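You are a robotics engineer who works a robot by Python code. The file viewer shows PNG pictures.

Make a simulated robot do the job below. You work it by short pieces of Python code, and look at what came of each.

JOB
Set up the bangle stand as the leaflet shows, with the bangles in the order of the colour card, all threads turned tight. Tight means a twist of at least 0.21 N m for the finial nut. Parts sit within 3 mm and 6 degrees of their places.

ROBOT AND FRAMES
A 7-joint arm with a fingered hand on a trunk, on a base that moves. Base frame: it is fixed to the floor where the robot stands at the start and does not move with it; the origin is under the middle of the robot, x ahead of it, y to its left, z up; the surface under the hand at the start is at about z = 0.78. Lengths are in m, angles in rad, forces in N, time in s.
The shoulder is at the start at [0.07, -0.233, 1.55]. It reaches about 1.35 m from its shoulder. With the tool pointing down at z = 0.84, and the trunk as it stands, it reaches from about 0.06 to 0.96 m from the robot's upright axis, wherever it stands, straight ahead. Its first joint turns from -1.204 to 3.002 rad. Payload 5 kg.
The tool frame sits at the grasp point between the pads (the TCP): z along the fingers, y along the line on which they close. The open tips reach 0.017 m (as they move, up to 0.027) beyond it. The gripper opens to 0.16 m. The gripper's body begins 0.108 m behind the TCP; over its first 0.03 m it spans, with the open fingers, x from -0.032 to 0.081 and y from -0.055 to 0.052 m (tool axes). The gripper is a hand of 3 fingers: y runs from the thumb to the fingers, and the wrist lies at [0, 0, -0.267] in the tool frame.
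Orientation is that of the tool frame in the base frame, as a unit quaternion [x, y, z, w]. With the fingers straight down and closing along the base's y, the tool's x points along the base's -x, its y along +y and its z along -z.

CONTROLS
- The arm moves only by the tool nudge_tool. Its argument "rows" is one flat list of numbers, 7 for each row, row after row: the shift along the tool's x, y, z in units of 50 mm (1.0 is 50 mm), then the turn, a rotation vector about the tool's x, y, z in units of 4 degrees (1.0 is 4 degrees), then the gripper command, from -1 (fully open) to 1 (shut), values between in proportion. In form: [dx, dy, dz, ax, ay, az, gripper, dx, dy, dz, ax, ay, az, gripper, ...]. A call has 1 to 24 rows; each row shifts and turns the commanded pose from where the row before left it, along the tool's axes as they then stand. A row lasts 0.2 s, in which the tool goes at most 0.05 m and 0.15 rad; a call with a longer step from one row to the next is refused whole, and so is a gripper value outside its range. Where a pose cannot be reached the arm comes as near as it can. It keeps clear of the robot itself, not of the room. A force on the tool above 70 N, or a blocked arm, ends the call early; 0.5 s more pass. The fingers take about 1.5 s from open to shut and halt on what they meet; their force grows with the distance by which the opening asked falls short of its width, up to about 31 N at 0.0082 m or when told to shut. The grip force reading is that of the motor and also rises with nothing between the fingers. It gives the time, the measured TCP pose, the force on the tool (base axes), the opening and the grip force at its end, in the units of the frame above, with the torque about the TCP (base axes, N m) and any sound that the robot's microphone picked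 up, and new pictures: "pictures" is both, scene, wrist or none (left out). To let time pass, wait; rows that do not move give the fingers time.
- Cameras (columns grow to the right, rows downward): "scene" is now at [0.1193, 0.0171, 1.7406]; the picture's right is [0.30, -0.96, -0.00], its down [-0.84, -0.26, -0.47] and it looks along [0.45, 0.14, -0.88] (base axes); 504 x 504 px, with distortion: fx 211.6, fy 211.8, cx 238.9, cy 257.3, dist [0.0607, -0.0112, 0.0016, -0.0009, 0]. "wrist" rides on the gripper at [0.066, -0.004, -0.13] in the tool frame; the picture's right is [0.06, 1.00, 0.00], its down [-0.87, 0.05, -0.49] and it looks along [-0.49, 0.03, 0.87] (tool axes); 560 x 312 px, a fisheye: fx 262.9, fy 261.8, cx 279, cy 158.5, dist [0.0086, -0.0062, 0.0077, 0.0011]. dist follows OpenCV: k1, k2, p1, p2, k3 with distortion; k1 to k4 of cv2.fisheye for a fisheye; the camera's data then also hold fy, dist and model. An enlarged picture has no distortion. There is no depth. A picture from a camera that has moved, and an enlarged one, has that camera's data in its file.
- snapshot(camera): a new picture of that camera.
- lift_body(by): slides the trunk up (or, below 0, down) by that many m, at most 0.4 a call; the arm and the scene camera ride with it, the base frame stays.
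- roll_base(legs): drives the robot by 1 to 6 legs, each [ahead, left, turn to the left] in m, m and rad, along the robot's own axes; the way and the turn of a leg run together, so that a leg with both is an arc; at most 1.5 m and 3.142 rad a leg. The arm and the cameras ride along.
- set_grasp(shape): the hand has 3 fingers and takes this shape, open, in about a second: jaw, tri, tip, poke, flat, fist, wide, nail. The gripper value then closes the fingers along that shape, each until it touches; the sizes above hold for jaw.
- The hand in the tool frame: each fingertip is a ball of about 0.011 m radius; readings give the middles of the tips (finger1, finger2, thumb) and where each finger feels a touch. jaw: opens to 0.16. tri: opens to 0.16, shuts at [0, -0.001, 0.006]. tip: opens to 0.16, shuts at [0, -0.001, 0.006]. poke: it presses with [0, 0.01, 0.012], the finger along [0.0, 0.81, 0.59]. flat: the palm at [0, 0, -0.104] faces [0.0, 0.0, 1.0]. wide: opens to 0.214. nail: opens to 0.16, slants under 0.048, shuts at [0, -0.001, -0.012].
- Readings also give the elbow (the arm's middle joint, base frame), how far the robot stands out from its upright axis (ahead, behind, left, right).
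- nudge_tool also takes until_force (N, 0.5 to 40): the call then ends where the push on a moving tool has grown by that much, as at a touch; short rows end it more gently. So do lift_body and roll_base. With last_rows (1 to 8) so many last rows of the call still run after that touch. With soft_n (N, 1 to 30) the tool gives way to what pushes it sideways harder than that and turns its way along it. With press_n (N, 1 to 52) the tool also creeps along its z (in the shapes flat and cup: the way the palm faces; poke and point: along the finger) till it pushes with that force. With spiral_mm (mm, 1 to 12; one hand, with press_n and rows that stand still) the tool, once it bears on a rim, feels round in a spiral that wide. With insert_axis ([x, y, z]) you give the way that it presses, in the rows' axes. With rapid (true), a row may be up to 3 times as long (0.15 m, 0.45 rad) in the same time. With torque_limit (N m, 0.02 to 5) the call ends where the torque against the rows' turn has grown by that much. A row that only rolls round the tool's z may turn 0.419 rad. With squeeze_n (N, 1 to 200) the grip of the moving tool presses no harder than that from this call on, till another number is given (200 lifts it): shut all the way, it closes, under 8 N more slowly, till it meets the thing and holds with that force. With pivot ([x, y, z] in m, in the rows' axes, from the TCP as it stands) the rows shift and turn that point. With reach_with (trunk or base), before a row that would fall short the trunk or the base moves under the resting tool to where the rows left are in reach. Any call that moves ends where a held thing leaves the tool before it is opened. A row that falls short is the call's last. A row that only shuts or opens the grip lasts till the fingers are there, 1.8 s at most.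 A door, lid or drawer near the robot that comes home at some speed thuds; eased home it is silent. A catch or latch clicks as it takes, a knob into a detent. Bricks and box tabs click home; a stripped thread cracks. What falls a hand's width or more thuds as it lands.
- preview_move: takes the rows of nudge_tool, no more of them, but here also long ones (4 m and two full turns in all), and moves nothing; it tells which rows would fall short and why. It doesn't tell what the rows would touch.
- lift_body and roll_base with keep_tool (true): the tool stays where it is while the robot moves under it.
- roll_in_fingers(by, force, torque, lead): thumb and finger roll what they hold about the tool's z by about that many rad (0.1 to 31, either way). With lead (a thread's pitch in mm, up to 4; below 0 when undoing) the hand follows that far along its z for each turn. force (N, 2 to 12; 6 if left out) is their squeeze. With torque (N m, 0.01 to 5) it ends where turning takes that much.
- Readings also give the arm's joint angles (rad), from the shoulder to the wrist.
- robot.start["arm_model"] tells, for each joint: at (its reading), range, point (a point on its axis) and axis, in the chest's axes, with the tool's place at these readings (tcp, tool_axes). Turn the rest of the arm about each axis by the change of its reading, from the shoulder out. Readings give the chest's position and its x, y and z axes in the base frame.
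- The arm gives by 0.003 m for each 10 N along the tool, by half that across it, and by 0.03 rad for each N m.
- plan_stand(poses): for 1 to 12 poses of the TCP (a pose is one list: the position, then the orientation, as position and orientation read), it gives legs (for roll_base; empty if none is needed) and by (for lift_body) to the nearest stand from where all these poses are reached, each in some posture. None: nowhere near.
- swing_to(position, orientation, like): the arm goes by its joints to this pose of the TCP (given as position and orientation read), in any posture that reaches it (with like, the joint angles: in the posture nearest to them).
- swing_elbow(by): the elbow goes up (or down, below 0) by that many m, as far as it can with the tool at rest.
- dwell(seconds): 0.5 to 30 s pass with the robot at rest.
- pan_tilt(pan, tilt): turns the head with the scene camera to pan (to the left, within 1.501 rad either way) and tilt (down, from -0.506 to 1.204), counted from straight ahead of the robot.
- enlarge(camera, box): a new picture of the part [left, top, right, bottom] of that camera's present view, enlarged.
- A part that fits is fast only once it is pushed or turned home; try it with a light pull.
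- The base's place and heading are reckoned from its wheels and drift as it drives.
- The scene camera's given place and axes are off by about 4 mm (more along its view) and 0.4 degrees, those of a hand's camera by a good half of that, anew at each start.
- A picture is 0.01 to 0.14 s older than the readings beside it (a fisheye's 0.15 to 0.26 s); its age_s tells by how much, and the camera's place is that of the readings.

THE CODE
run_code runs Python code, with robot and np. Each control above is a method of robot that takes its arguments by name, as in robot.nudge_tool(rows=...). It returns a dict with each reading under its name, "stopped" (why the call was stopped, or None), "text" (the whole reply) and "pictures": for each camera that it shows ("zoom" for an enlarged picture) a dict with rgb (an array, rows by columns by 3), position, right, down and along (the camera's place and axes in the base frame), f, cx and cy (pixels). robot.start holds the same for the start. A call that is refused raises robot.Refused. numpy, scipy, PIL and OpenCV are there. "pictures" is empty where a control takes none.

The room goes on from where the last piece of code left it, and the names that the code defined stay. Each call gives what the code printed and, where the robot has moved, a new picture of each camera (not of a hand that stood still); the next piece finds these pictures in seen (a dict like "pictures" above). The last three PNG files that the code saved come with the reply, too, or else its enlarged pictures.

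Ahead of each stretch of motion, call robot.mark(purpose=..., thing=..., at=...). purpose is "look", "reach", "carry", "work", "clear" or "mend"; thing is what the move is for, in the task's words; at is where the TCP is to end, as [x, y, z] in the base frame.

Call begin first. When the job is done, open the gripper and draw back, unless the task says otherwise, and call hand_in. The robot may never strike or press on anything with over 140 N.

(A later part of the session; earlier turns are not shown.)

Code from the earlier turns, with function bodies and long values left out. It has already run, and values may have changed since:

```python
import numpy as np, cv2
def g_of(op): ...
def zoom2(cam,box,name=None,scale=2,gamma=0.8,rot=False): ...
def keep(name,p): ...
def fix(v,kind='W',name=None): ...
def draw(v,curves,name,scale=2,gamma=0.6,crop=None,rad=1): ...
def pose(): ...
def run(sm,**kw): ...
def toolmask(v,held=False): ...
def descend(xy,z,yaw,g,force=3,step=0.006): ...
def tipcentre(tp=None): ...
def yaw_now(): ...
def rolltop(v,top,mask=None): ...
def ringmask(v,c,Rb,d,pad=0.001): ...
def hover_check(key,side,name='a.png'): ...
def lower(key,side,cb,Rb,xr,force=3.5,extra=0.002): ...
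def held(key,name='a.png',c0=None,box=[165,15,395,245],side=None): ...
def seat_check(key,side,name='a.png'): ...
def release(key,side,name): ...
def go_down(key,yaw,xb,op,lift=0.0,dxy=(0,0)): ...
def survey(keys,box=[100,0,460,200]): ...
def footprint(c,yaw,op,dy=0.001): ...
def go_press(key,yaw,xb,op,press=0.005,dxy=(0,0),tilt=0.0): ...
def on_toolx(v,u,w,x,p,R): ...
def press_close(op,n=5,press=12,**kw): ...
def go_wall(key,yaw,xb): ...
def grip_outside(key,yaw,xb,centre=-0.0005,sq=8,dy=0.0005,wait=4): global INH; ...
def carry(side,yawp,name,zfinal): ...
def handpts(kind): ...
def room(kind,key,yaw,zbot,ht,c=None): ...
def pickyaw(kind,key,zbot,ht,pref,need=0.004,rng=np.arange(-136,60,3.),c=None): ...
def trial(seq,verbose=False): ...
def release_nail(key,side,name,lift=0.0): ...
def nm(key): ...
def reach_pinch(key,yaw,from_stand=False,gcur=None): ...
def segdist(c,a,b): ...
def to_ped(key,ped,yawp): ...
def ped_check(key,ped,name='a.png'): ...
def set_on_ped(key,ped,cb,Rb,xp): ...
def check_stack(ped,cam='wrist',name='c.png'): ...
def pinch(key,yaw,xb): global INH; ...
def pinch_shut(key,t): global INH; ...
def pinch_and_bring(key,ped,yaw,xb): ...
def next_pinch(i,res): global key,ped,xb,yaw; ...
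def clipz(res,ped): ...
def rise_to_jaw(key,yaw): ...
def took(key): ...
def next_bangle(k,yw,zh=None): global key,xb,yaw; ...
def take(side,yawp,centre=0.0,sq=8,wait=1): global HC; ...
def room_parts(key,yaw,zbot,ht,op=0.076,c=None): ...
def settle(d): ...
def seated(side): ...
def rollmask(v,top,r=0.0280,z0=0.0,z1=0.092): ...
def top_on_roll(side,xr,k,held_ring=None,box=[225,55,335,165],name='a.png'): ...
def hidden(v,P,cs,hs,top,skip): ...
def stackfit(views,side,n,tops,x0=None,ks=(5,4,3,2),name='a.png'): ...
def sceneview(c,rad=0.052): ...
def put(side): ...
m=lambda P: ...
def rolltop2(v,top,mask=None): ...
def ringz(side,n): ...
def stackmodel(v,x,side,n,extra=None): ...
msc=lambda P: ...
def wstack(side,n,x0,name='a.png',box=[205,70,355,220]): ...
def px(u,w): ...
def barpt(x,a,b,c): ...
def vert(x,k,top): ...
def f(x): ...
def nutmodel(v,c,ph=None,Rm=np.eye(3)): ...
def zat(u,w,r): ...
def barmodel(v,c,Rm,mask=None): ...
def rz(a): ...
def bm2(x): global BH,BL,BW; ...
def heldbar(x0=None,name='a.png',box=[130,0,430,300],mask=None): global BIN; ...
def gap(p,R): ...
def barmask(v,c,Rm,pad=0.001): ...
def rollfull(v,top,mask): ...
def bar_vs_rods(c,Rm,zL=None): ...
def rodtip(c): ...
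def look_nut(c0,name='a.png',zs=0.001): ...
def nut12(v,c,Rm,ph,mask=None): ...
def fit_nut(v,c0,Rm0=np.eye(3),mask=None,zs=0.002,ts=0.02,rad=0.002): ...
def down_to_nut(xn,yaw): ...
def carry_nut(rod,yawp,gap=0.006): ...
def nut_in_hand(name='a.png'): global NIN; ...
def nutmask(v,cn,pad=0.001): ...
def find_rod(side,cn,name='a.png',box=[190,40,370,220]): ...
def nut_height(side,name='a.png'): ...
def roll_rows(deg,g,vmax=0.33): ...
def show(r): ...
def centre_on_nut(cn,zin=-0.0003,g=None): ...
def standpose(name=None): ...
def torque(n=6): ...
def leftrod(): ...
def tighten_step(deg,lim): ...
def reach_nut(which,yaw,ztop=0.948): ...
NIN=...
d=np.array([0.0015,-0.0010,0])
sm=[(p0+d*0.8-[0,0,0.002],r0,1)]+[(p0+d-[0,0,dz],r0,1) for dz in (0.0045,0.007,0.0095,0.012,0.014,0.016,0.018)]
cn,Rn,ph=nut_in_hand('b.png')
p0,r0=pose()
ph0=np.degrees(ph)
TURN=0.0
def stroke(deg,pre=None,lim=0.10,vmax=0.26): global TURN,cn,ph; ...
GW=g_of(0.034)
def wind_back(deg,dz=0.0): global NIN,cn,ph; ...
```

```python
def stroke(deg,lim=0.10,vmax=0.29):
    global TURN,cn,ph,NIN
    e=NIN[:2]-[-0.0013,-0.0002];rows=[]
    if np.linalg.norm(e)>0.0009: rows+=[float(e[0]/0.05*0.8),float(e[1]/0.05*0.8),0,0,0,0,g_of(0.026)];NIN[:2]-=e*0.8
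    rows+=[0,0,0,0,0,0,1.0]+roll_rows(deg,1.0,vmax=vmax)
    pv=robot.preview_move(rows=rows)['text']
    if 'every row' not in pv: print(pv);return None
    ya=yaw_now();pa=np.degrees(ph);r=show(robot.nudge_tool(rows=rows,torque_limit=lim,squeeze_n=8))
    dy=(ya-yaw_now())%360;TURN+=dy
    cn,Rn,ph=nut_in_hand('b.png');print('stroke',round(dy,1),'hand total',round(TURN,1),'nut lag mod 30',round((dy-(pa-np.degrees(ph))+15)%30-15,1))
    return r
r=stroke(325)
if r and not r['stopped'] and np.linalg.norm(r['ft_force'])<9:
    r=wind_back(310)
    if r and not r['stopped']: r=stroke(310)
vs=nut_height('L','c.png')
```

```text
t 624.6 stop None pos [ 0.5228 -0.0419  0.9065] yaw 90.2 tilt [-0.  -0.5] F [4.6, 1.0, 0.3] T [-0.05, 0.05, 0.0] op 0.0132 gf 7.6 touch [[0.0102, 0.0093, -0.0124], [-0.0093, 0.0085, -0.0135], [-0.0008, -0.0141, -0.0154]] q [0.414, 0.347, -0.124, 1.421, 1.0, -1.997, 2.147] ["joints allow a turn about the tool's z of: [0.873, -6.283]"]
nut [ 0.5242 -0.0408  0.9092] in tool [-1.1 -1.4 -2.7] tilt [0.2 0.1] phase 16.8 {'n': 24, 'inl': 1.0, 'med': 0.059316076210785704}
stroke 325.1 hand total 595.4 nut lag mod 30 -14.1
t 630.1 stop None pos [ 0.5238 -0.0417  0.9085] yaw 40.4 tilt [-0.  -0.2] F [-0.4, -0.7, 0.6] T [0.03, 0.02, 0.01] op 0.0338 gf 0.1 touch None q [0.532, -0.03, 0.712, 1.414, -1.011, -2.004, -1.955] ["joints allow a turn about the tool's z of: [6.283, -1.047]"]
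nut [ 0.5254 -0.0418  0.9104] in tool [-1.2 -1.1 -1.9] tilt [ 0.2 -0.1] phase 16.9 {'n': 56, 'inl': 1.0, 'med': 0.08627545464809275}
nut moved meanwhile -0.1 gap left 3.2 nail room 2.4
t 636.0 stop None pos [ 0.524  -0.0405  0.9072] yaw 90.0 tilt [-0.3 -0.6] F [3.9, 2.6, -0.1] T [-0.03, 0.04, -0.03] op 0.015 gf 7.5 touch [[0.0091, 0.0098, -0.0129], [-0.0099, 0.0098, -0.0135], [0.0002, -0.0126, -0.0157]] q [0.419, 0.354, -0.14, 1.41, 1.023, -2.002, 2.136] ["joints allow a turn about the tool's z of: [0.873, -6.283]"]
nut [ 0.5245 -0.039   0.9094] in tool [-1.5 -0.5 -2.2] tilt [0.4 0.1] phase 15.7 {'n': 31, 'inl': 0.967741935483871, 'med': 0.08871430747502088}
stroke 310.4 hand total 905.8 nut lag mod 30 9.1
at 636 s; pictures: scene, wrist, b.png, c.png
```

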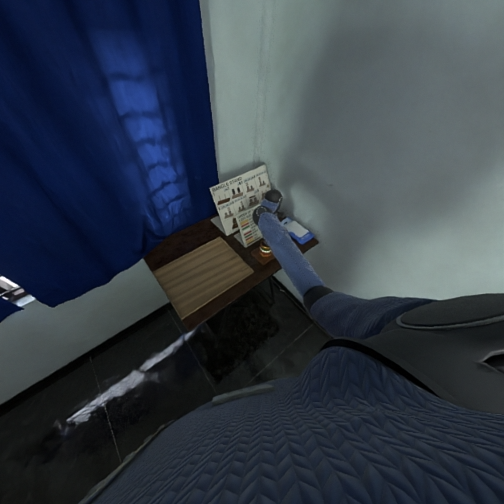

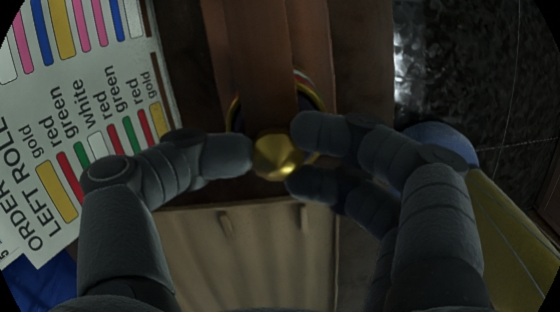

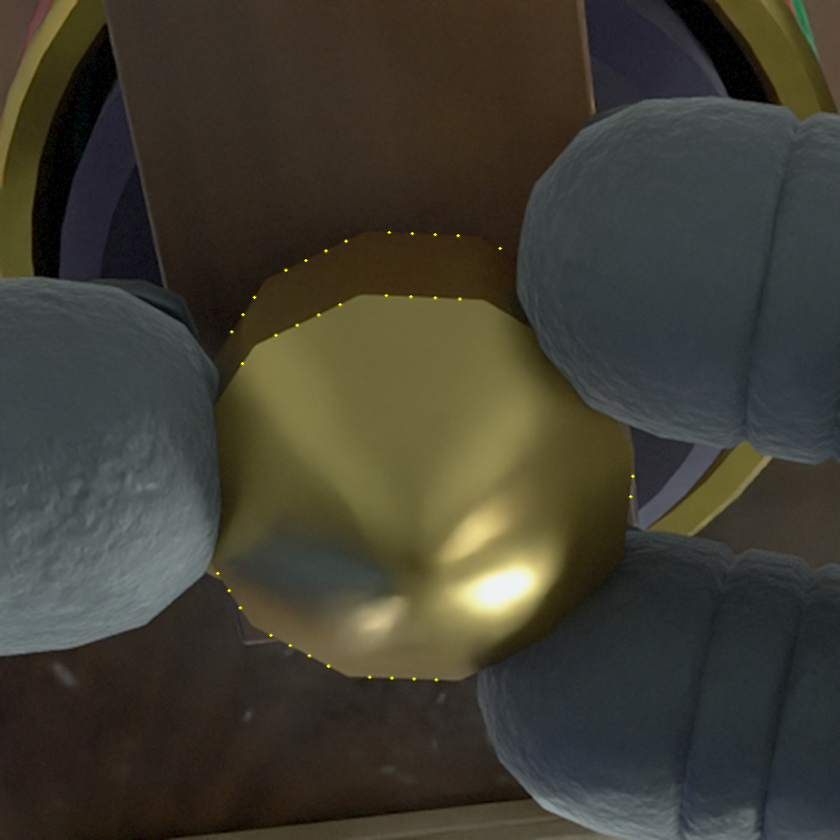

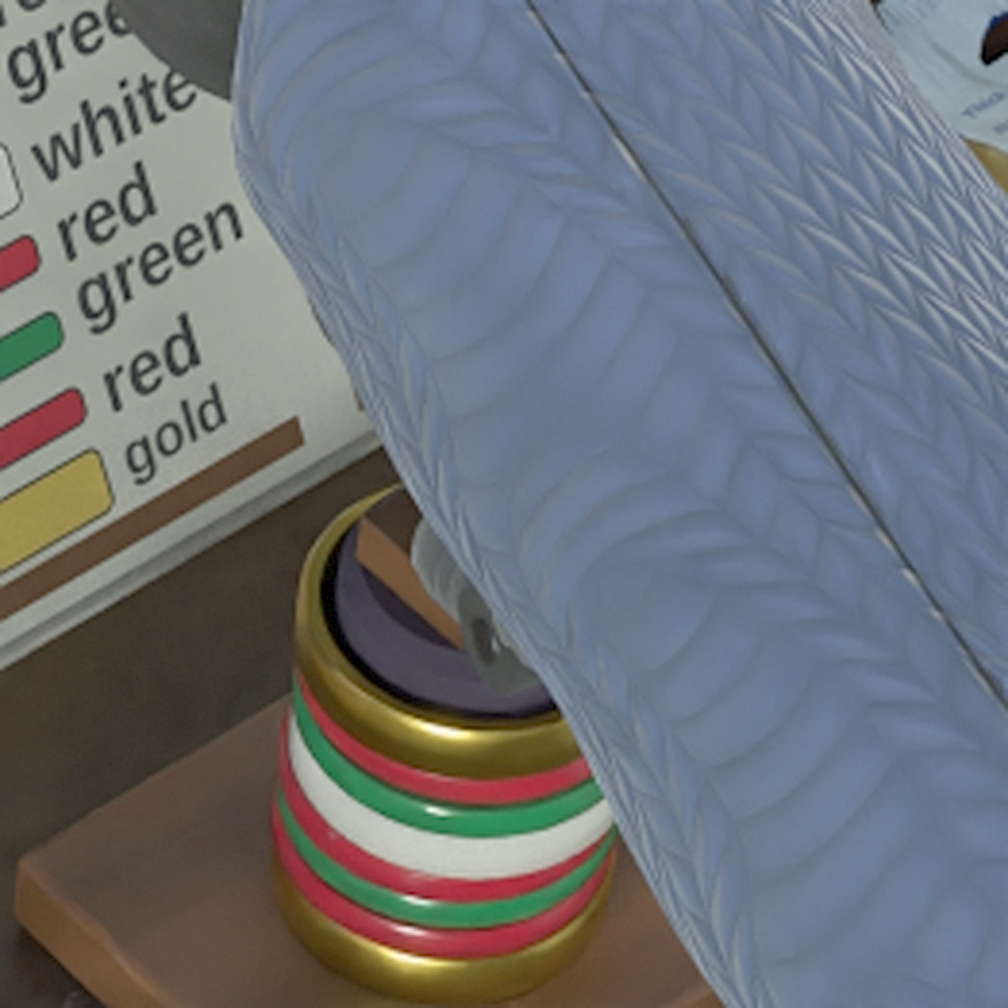

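```python
import inspect
print(pose(), yaw_now(), TURN)
```

```text
(array([ 0.524 , -0.0405,  0.9072]), Rotation.from_matrix(array([[ 0.0002, -1.    , -0.0048],
                            [-1.    , -0.0002, -0.0098],
                            [ 0.0098,  0.0048, -0.9999]]))) 90.0115505945497 905.7680172096358
at 636 s; pictures: none, as the robot has not moved
```

```python
robot.mark(purpose='work',thing='left finial nut',at=[0.524,-0.0405,0.907])
r=wind_back(310)
```

```text
t 641.1 stop None pos [ 0.5253 -0.0407  0.9076] yaw 40.5 tilt [-0.1 -0.2] F [-0.4, 0.0, 0.3] T [0.0, -0.03, -0.01] op 0.0332 gf 0.0 touch None q [0.525, -0.024, 0.695, 1.417, -0.977, -1.993, -1.976] ["joints allow a turn about the tool's z of: [6.283, -1.047]"]
nut [ 0.5267 -0.0394  0.9085] in tool [-1.9  0.  -0.9] tilt [ 0.3 -0.2] phase 16.2 {'n': 54, 'inl': 1.0, 'med': 0.08766586718845672}
nut moved meanwhile -0.5 gap left 2.1 nail room 2.3
at 641 s; pictures: scene, wrist, b.png
```

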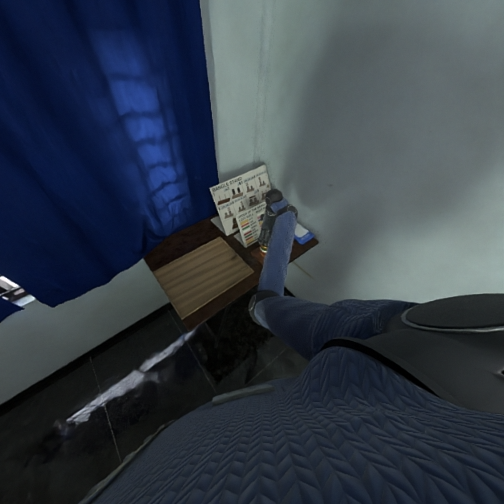

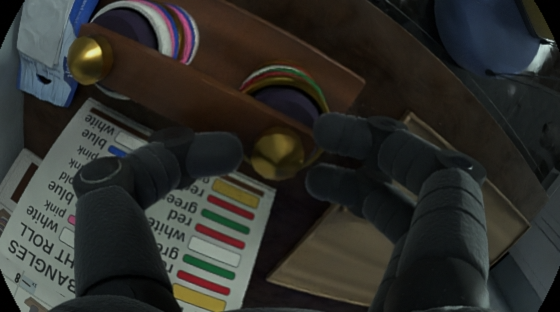

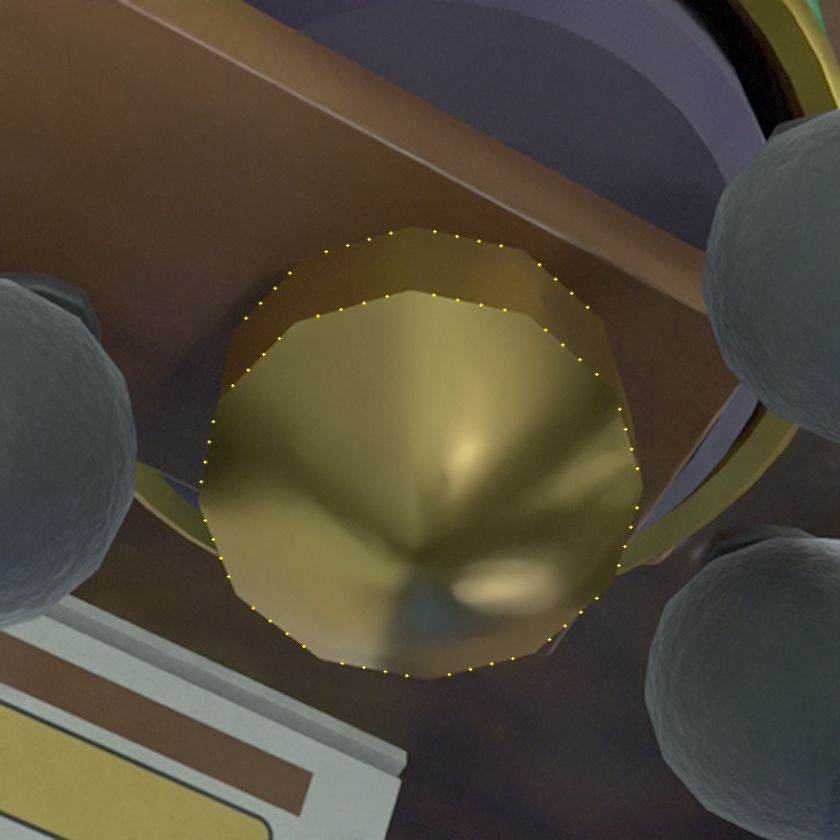

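```python
r=stroke(310)
```

```text
t 646.9 stop None pos [ 0.5237 -0.0413  0.9072] yaw 90.4 tilt [-0.2 -0.5] F [-0.3, 4.6, 0.3] T [-0.04, 0.01, 0.03] op 0.0145 gf 7.7 touch [[0.0079, 0.0108, -0.0136], [-0.0098, 0.0091, -0.0122], [0.0008, -0.0136, -0.014]] q [0.415, 0.349, -0.127, 1.412, 1.012, -1.998, 2.131] ["joints allow a turn about the tool's z of: [0.873, -6.283]"]
nut [ 0.5248 -0.0398  0.908 ] in tool [-1.4 -1.1 -0.8] tilt [0.1 0.1] phase 5.0 {'n': 31, 'inl': 1.0, 'med': 0.057864995350770505}
stroke 310.1 hand total 1215.9 nut lag mod 30 -1.0
at 647 s; pictures: scene, wrist, b.png
```

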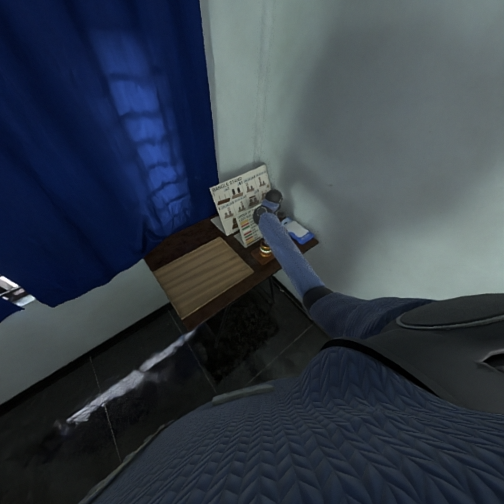

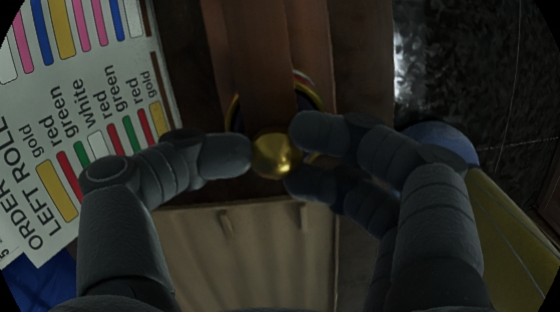

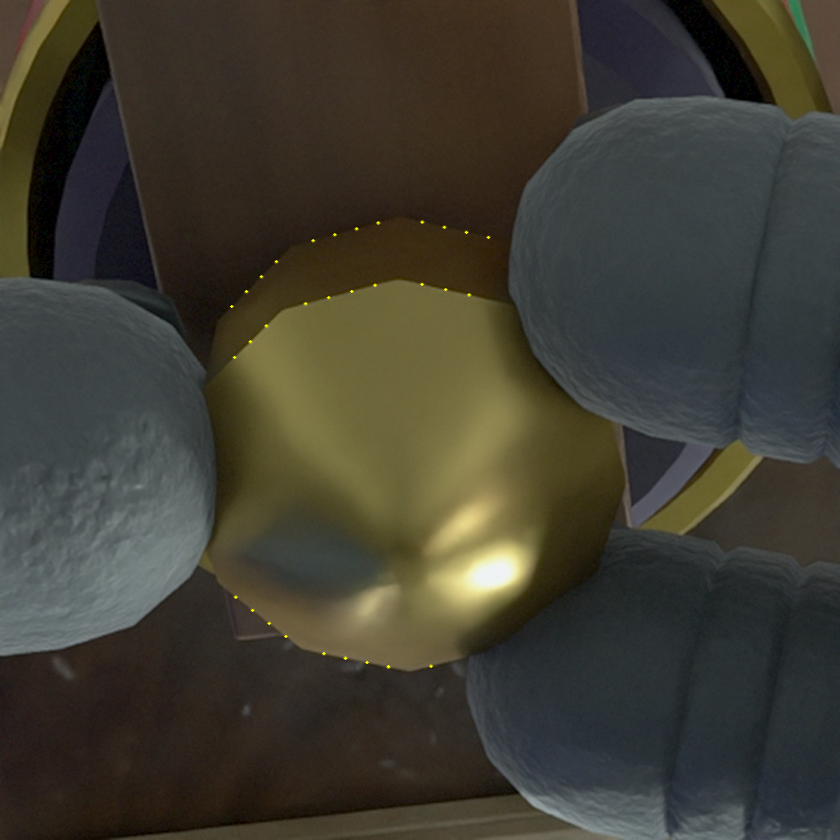

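```python
r=wind_back(310)
```

```text
t 653.1 stop None pos [ 0.5251 -0.0406  0.9072] yaw 40.7 tilt [ 0.1 -0.2] F [0.1, 0.0, -0.2] T [-0.02, -0.01, 0.0] op 0.0335 gf 0.0 touch None q [0.527, -0.026, 0.703, 1.414, -1.002, -1.993, -1.96] ["joints allow a turn about the tool's z of: [6.283, -1.047]"]
nut [ 0.5272 -0.0395  0.9078] in tool [-2.3 -0.5 -0.6] tilt [-0.1 -0.3] phase 6.0 {'n': 58, 'inl': 1.0, 'med': 0.09825228998571443}
nut moved meanwhile -1.0 gap left 1.0 nail room 1.5
at 653 s; pictures: scene, wrist, b.png
```

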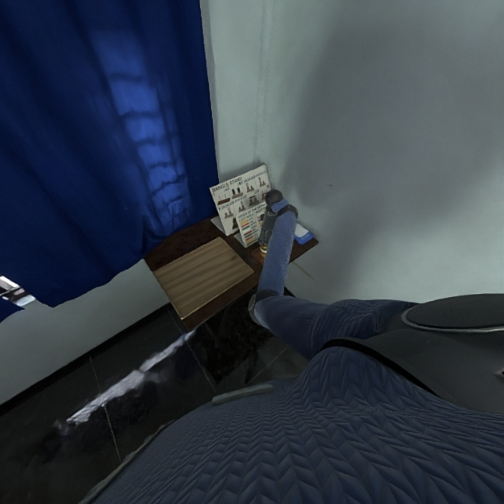

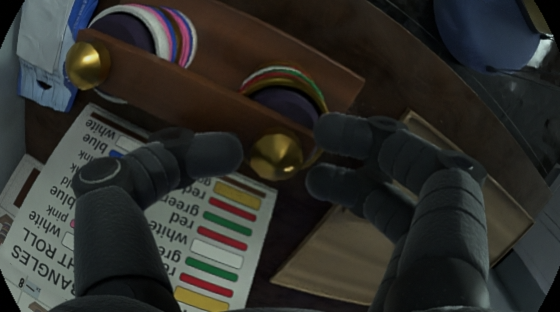

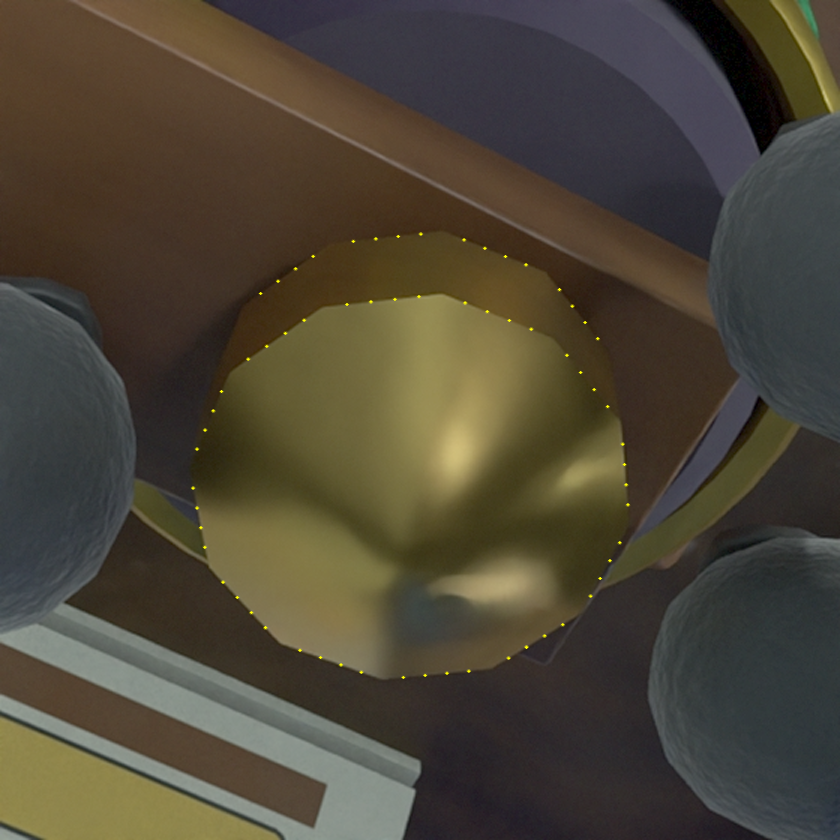

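```python
v=fix(keep('nutR',zoom2('wrist',[50,25,125,100])),'W')
try:
    c2,R2,p2,info=fit_nut(v,np.array([0.5539+0.003,-0.158,0.9068]),rad=0.004,ts=0.04)
    print(c2,np.degrees(R2[:2,2]),np.degrees(p2),info)
    P,T,k=nut12(v,c2,R2,p2,None); draw(v,[P[k]],'a.png',scale=1.5)
except Exception as e: print(e)
zoom2('scene',[245,215,300,270],'b.png')
```

```text
[ 0.561  -0.1572  0.9061] [-0.126  -0.3918] 2.741719953051932 {'n': 58, 'inl': 1.0, 'med': 0.11589732222833016}
at 653 s; pictures: a.png, b.png
```

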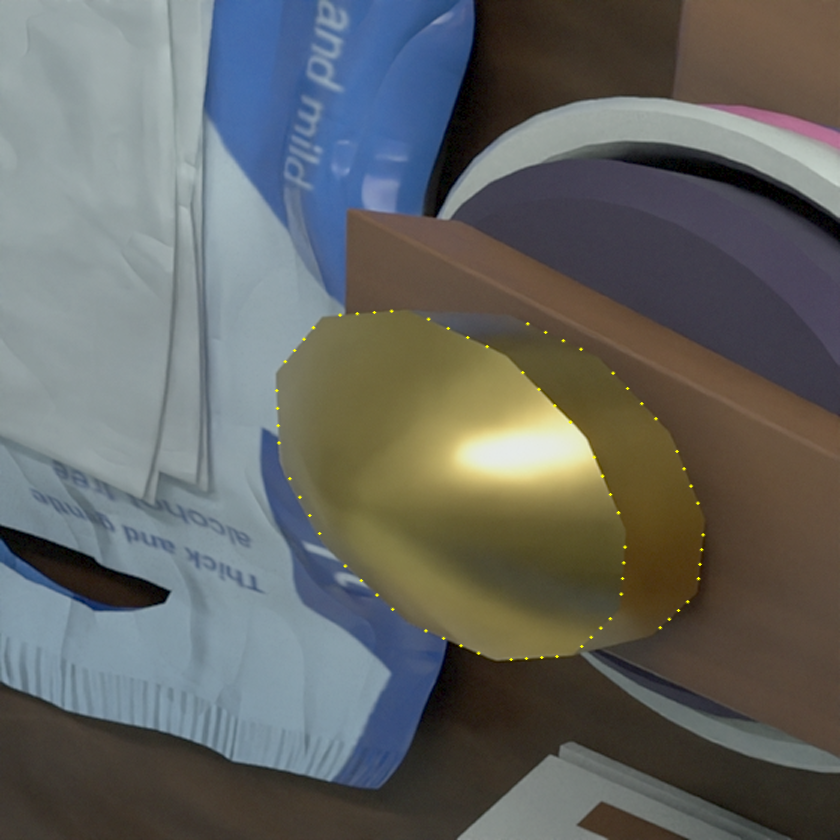

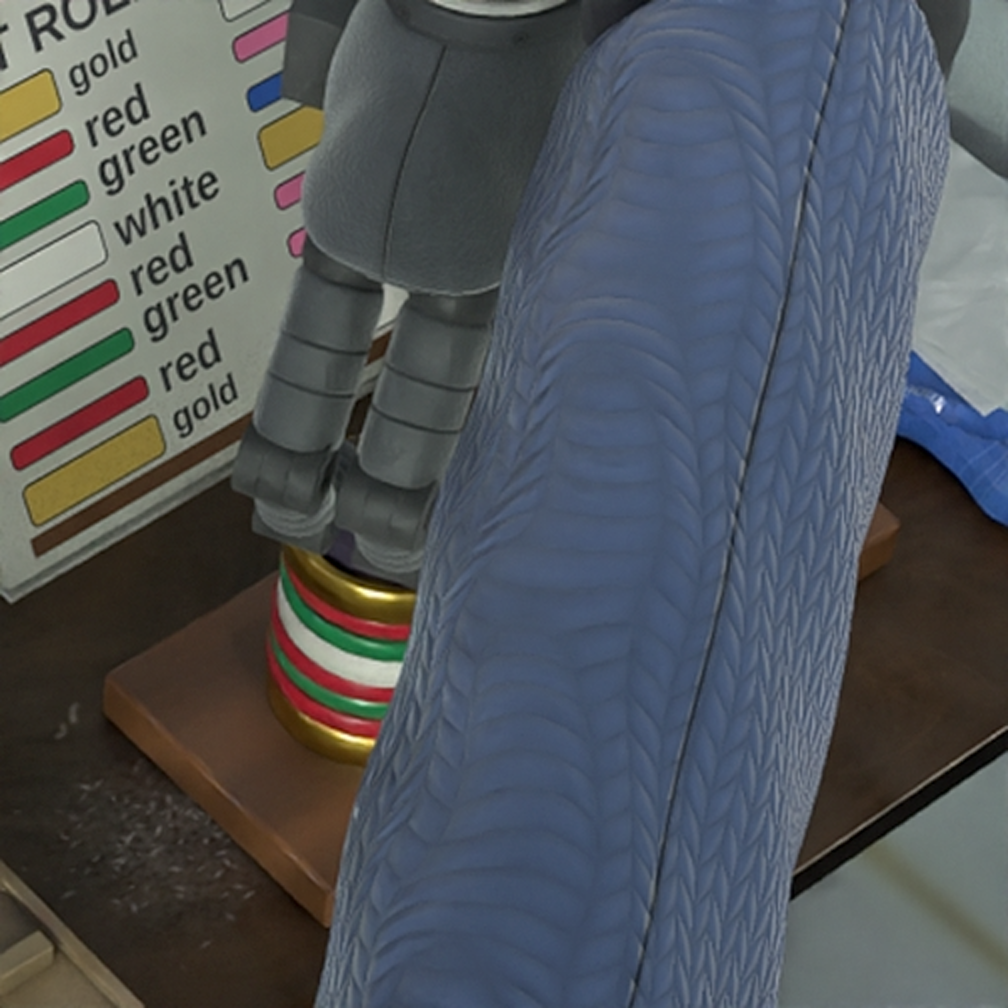

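```python
r=stroke(300,vmax=0.2)
```

```text
Traceback (most recent call last):
  File "code189", line 1, in <module>
    r=stroke(300,vmax=0.2)
  File "code183", line 7, in stroke
    pv=robot.preview_move(rows=rows)['text']
       ~~~~~~~~~~~~~~~~~~^^^^^^^^^^^
Refused: rows must be a list of 7 to 168 entries
at 653 s; pictures: none, as the robot has not moved
```

```python
cn,Rn,ph=nut_in_hand(None)
for vm in (0.24,0.25,0.26,0.27,0.28):
    if len(roll_rows(295,1.0,vmax=vm))//7<=22: break
print(vm)
r=stroke(295,vmax=vm)
```

```text
nut [ 0.5272 -0.0395  0.9078] in tool [-2.3 -0.5 -0.6] tilt [-0.1 -0.3] phase 6.0 {'n': 59, 'inl': 0.9830508474576272, 'med': 0.11856830408738273}
0.26
t 659.6 stop None pos [ 0.5247 -0.0418  0.908 ] yaw -254.5 tilt [ 0.1 -0.6] F [-1.4, 0.2, 0.3] T [0.05, -0.01, 0.07] op 0.0158 gf 7.7 touch [[0.0098, 0.0099, -0.0122], [-0.0105, 0.0113, -0.0113], [-0.0016, -0.0144, -0.013]] q [0.417, 0.347, -0.129, 1.412, 1.012, -1.993, 1.869] ["joints allow a turn about the tool's z of: [1.222, -6.283]"]
nut [ 0.5244 -0.0395  0.9078] in tool [-2.3 -0.3  0.1] tilt [0.1 0.1] phase 19.1 {'n': 31, 'inl': 1.0, 'med': 0.05903847536924036}
stroke 295.2 hand total 1511.1 nut lag mod 30 8.3
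at 660 s; pictures: scene, wrist, b.png
```

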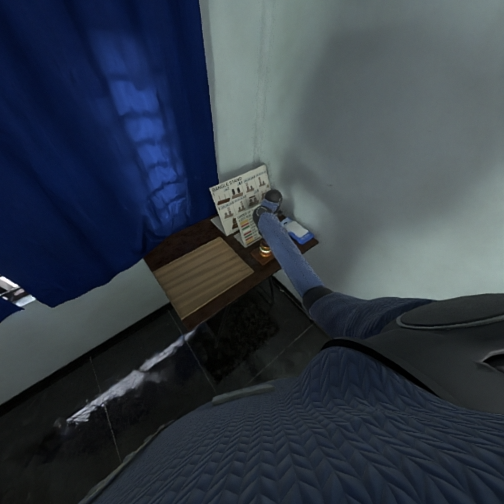

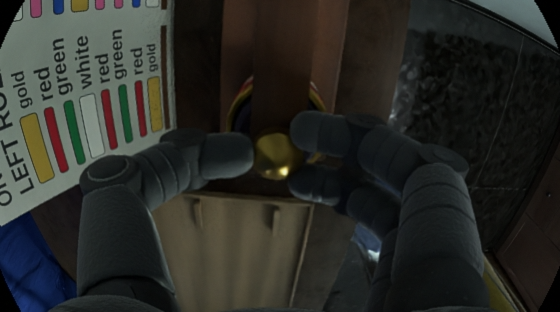

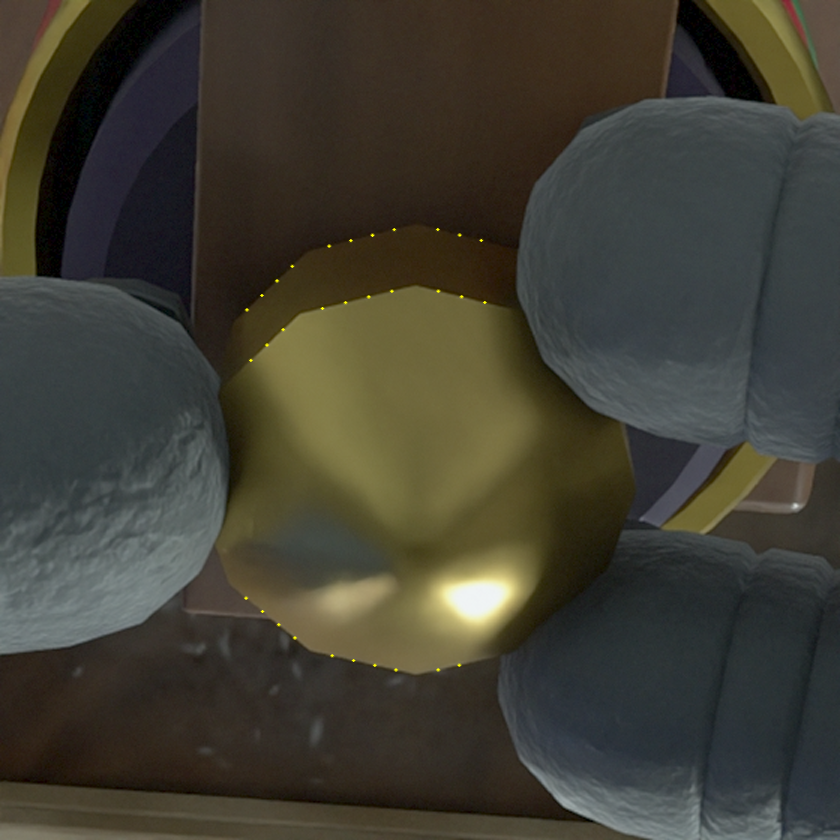

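```python
r=wind_back(120,dz=0.0005)
```

```text
t 662.9 stop None pos [ 0.5254 -0.0414  0.9056] yaw -134.3 tilt [-0.2 -0.4] F [-0.6, 0.8, -0.4] T [0.01, -0.02, 0.0] op 0.032 gf 0.1 touch None q [0.375, 0.168, 0.225, 1.492, 0.187, -1.897, 0.314] ["joints allow a turn about the tool's z of: [3.316, -4.189]"]
nut [ 0.5233 -0.0423  0.9047] in tool [-2.1 -0.9  0.9] tilt [ 0.1 -0.1] phase 19.8 {'n': 60, 'inl': 0.9833333333333333, 'med': 0.12156175802914274}
nut moved meanwhile -0.8 gap left 0.0 nail room 2.0
at 663 s; pictures: scene, wrist, b.png
```

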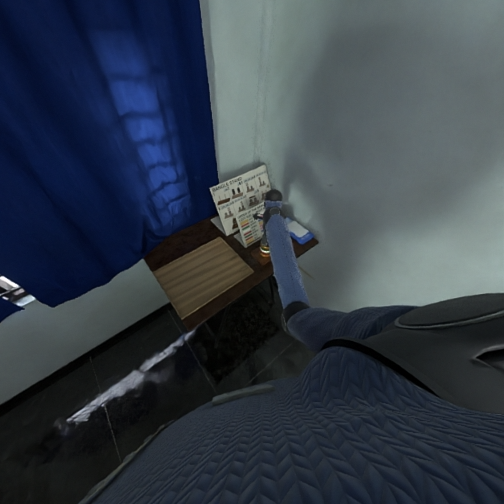

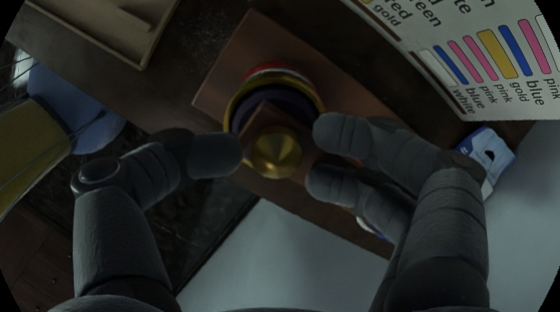

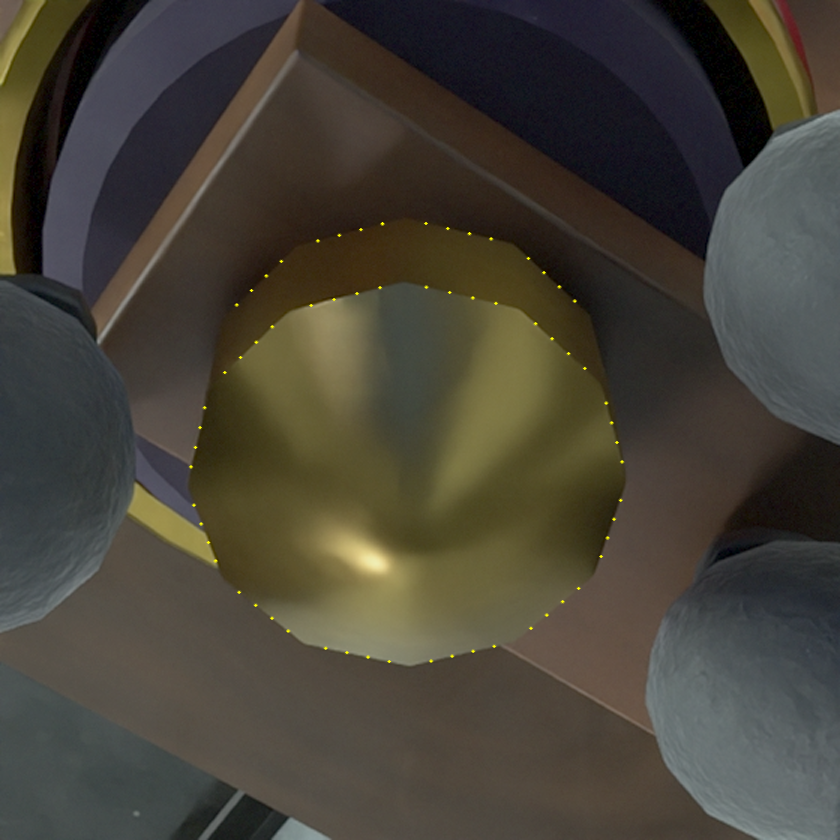

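```python
e=NIN-np.array([-0.0013,-0.0003,-0.0003])
print(e)
r=show(robot.nudge_tool(rows=[float(e[0]/0.05),float(e[1]/0.05),float(e[2]/0.05),0,0,0,g_of(0.026), 0,0,0,0,0,0,1.0],squeeze_n=24))
NIN=NIN-e
cn,Rn,ph=nut_in_hand('b.png'); ph0=np.degrees(ph); y_start=yaw_now()
```

```text
[-0.0008 -0.0006  0.0012]
t 665.0 stop None pos [ 0.5232 -0.0418  0.9053] yaw -134.5 tilt [-0.1 -0.3] F [-0.9, 0.8, 0.2] T [-0.02, -0.04, 0.03] op 0.01 gf 23.6 touch [[0.0105, 0.0103, -0.0135], [-0.0097, 0.0082, -0.0131], [0.0007, -0.0124, -0.0147]] q [0.372, 0.166, 0.229, 1.494, 0.187, -1.895, 0.312] ["joints allow a turn about the tool's z of: [3.316, -4.189]"]
nut [ 0.5231 -0.0417  0.9079] in tool [-0.  -0.1 -2.6] tilt [-0.1  0. ] phase 19.0 {'n': 22, 'inl': 1.0, 'med': 0.12318591179059203}
at 665 s; pictures: scene, wrist, b.png
```

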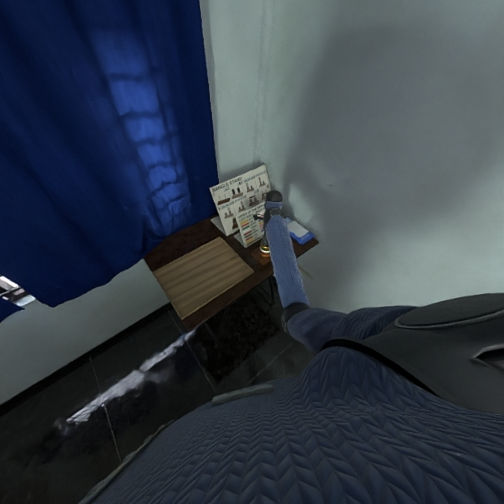

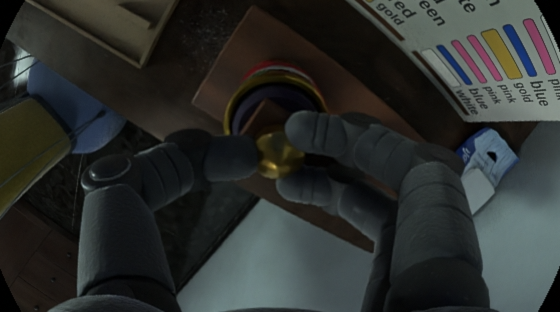

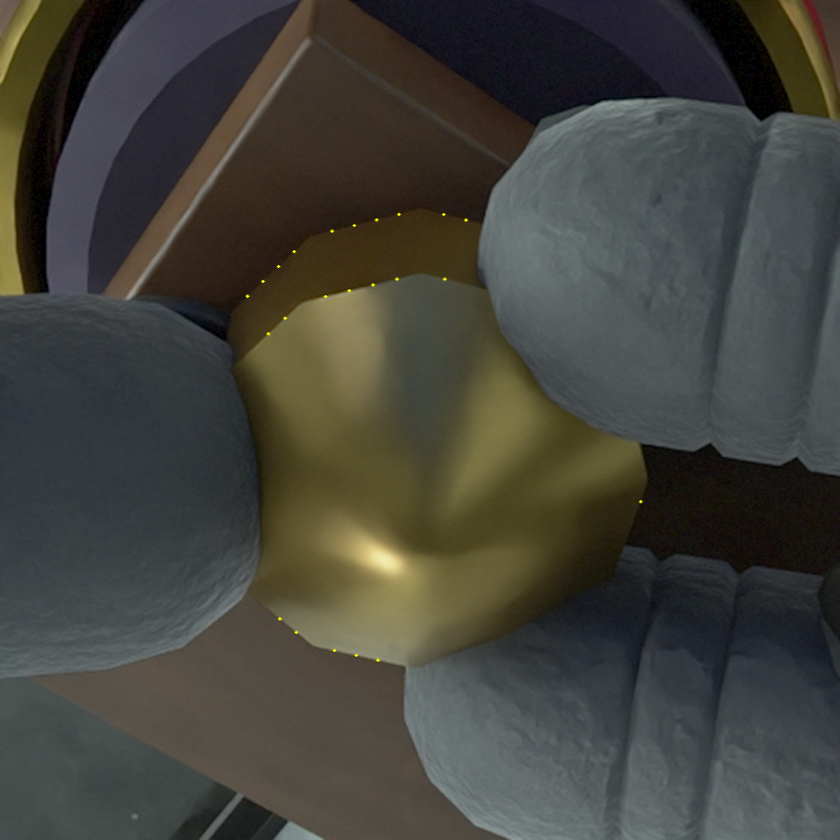

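```python
import cv2
def standpic():
    z=robot.enlarge(camera='scene',box=[247,244,271,268])['pictures']['zoom'];return z
S0=standpic()
def stand_shift():
    z=standpic();out=[]
    a=cv2.GaussianBlur(cv2.cvtColor(S0['rgb'],cv2.COLOR_RGB2GRAY).astype(np.float32),(0,0),2);b=cv2.GaussianBlur(cv2.cvtColor(z['rgb'],cv2.COLOR_RGB2GRAY).astype(np.float32),(0,0),2)
    from PIL import Image
    Image.fromarray(np.hstack([S0['rgb'],z['rgb']])).save('a.png')
    return z
def tstep(deg,lim):
    global cn,Rn,ph
    n=int(np.ceil(np.radians(deg)/0.024)); n=min(n,22)
    rows=[0,0,0,0,0,deg/n/4,1.0]*n
    r=show(robot.nudge_tool(rows=rows,torque_limit=lim))
    cn,Rn,ph=nut_in_hand('b.png')
    print('hand turned',round((y_start-yaw_now())%360,1),'nut turned mod 30',round((ph0-np.degrees(ph))%30,1))
    stand_shift()
    return r
robot.mark(purpose='work',thing='left finial nut',at=[0.523,-0.042,0.906])
r=tstep(28,0.22)
```

```text
t 671.1 stop None pos [ 0.5233 -0.0409  0.9044] yaw -162.0 tilt [-0.3 -0.7] F [-0.7, 2.7, 0.2] T [-0.07, -0.03, 0.16] op 0.006 gf 24.3 touch [[0.0125, 0.0088, -0.013], [-0.0107, 0.0066, -0.0131], [0.0013, -0.0123, -0.016]] q [0.372, 0.208, 0.143, 1.482, 0.386, -1.904, 0.667] ["joints allow a turn about the tool's z of: [2.793, -4.538]"]
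nut [ 0.5239 -0.0406  0.9065] in tool [ 0.6 -0.1 -2.1] tilt [-0.1  0.4] phase 27.2 {'n': 18, 'inl': 1.0, 'med': 0.08643303017813786}
hand turned 27.5 nut turned mod 30 21.8
at 671 s; pictures: scene, wrist, b.png, a.png
```

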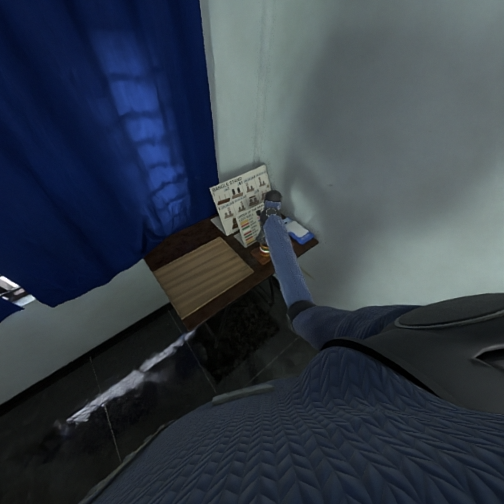

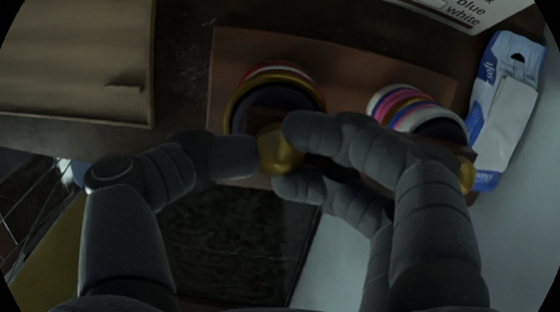

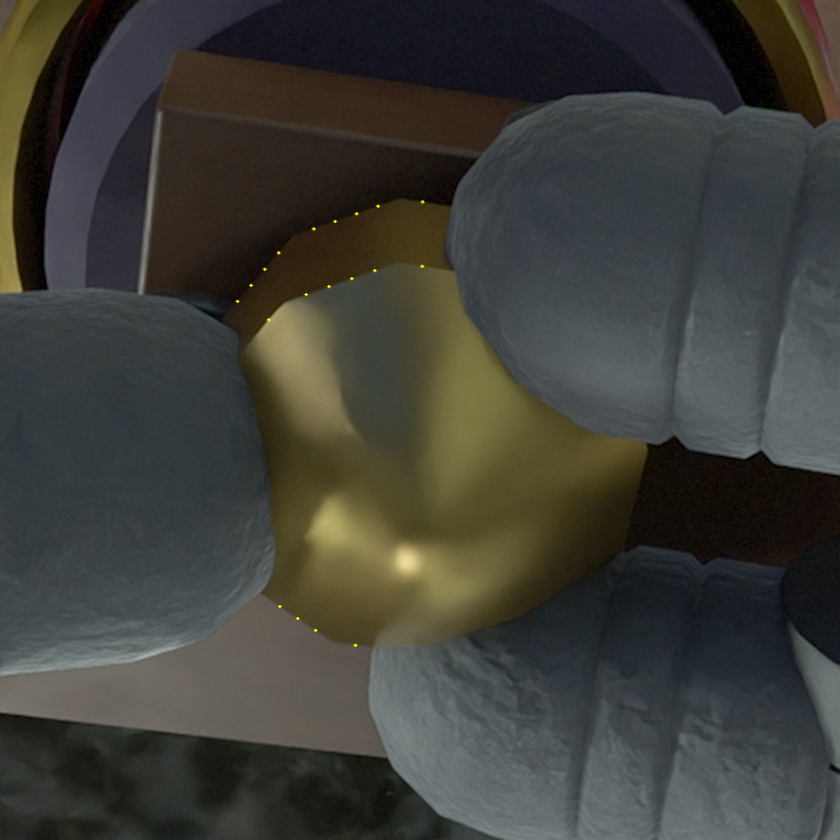

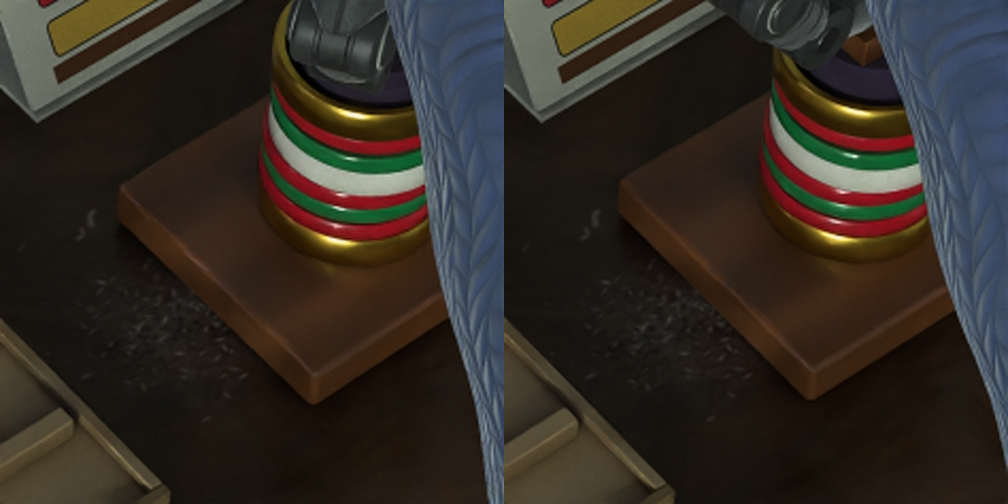

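```python
def tstep(deg,lim,shift=(0,0,0)):
    global cn,Rn,ph
    n=int(np.ceil(np.radians(deg)/0.020)); n=min(n,22)
    p,R=pose(); s=R.inv().apply(np.array(shift,float))/0.05
    rows=[]
    for i in range(n):
        f=1/3 if i<3 else 0
        rows+=[float(s[0]*f),float(s[1]*f),float(s[2]*f),0,0,deg/n/4,1.0]
    r=show(robot.nudge_tool(rows=rows,torque_limit=lim))
    cn,Rn,ph=nut_in_hand('b.png')
    print('hand turned',round((y_start-yaw_now())%360,1),'nut turned mod 30',round((ph0-np.degrees(ph))%30,1))
    stand_shift()
    return r
S0=standpic()
r=tstep(18,0.16,shift=(-0.0002,0.0006,0))
```

```text
t 674.5 stop None pos [ 0.5253 -0.0397  0.9034] yaw -180.2 tilt [-0.1 -0.3] F [0.5, 4.5, -0.3] T [-0.12, 0.04, 0.25] op 0.0057 gf 23.8 touch [[0.0112, 0.0095, -0.012], [-0.0112, 0.007, -0.0133], [0.0004, -0.0126, -0.0142]] q [0.375, 0.23, 0.098, 1.473, 0.515, -1.915, 0.894] ["joints allow a turn about the tool's z of: [2.443, -4.887]"]
nut [ 0.5259 -0.0397  0.9052] in tool [ 0.6  0.  -1.8] tilt [-0.3  0.1] phase 10.8 {'n': 18, 'inl': 1.0, 'med': 0.14333853201580005}
hand turned 45.7 nut turned mod 30 8.2
at 674 s; pictures: scene, wrist, b.png, a.png
```

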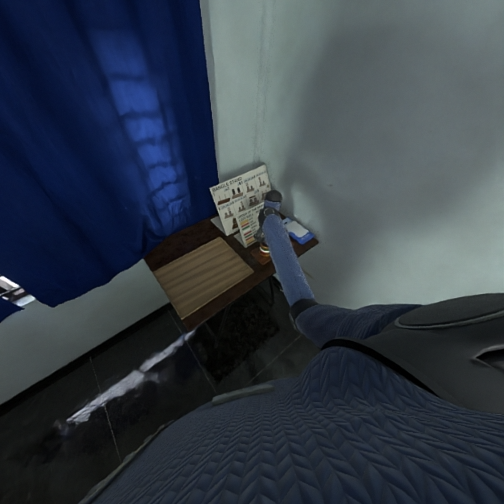

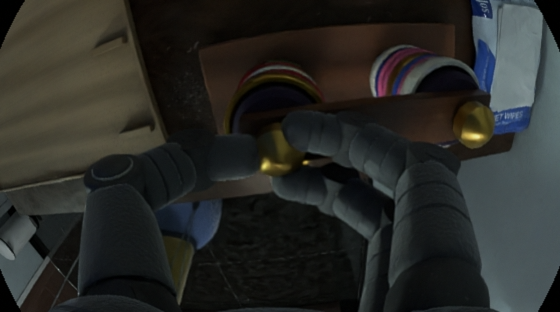

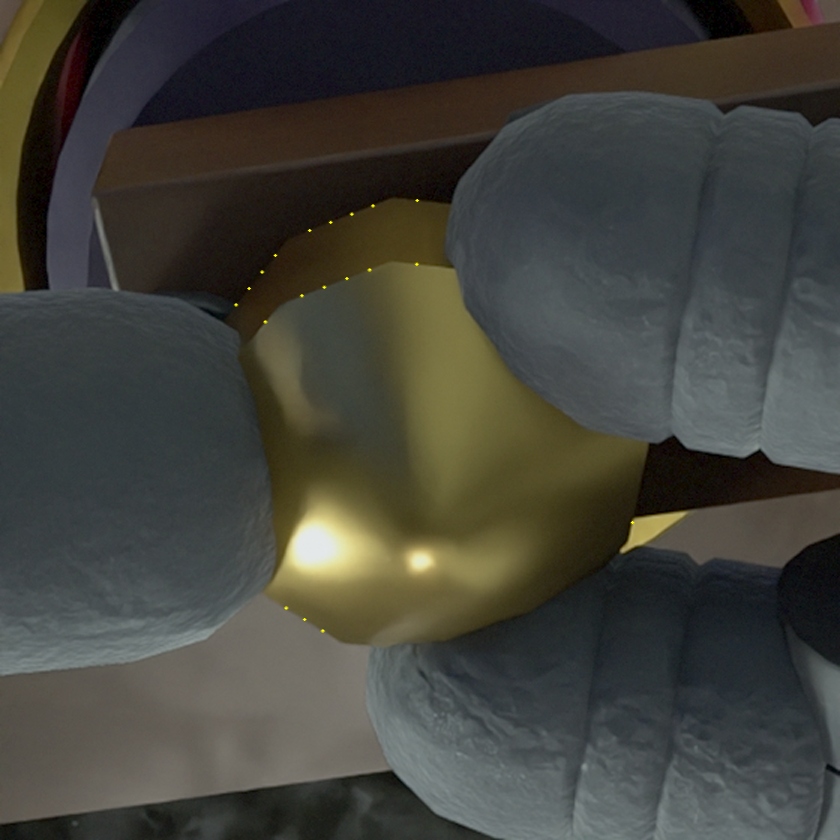

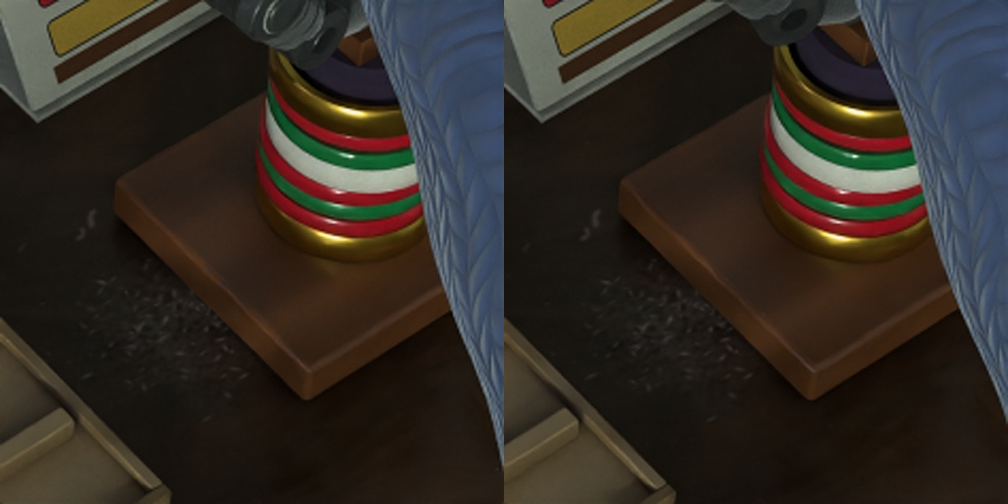

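```python
S0=standpic()
r=tstep(8.5,0.10,shift=(0.0,0.0006,0))
print(r['text'])
```

```text
t 676.3 stop stopped in row 8: the torque grew by the amount asked; the commanded pose is now the measured one pos [ 0.5268 -0.0403  0.9062] yaw -185.6 tilt [ 0.3 -2. ] F [4.0, 3.6, 0.4] T [-0.74, 0.16, 0.45] op 0.0043 gf 24.1 touch None q [0.372, 0.25, 0.058, 1.48, 0.557, -1.906, 0.983] ["joints allow a turn about the tool's z of: [2.269, -5.061]"]
nut [ 0.5295 -0.0415  0.9097] in tool [ 2.8  1.1 -3.4] tilt [0.  2.5] phase 19.2 {'n': 11, 'inl': 0.9090909090909091, 'med': 0.1530309496962845}
hand turned 51.2 nut turned mod 30 29.8
time: 676.3
position: [0.5259, -0.0392, 0.9071]
orientation: [0.999, -0.05, 0.004, 0.017]
ft_force: [4.0, 3.6, 0.4]
ft_torque: [-0.74, 0.16, 0.45]
opening: 0.0043
grasp_force: 24.1
shape: nail
fingertips: [[0.0153, 0.0159, -0.01], [-0.0157, -0.0026, -0.0188], [-0.0005, -0.0146, -0.016]]
joint angles: [0.372, 0.25, 0.058, 1.48, 0.557, -1.906, 0.983]
elbow: [0.0356, 0.0763, 1.0549]
joints allow a turn about the tool's z of: [2.269, -5.061]
trunk travel left (down, up): [-0.939, 0.001]
robot x, y, heading: [-0.265, 0.4508, -0.01]
stands out: [0.882, 0.28, 0.28, 0.563]
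chest position: [-0.2529, 0.4487, 1.5483]
chest axes: [[0.9999, -0.0132, -0.0043], [0.0132, 0.9999, 0.0035], [0.0042, -0.0035, 1.0]]
head pan, tilt: [-0.398, 0.902]
stops so far: 2, the hardest at 76 N
stopped in row 8: the torque grew by the amount asked; the commanded pose is now the measured one
at 677 s; pictures: scene, wrist, b.png, a.png
```

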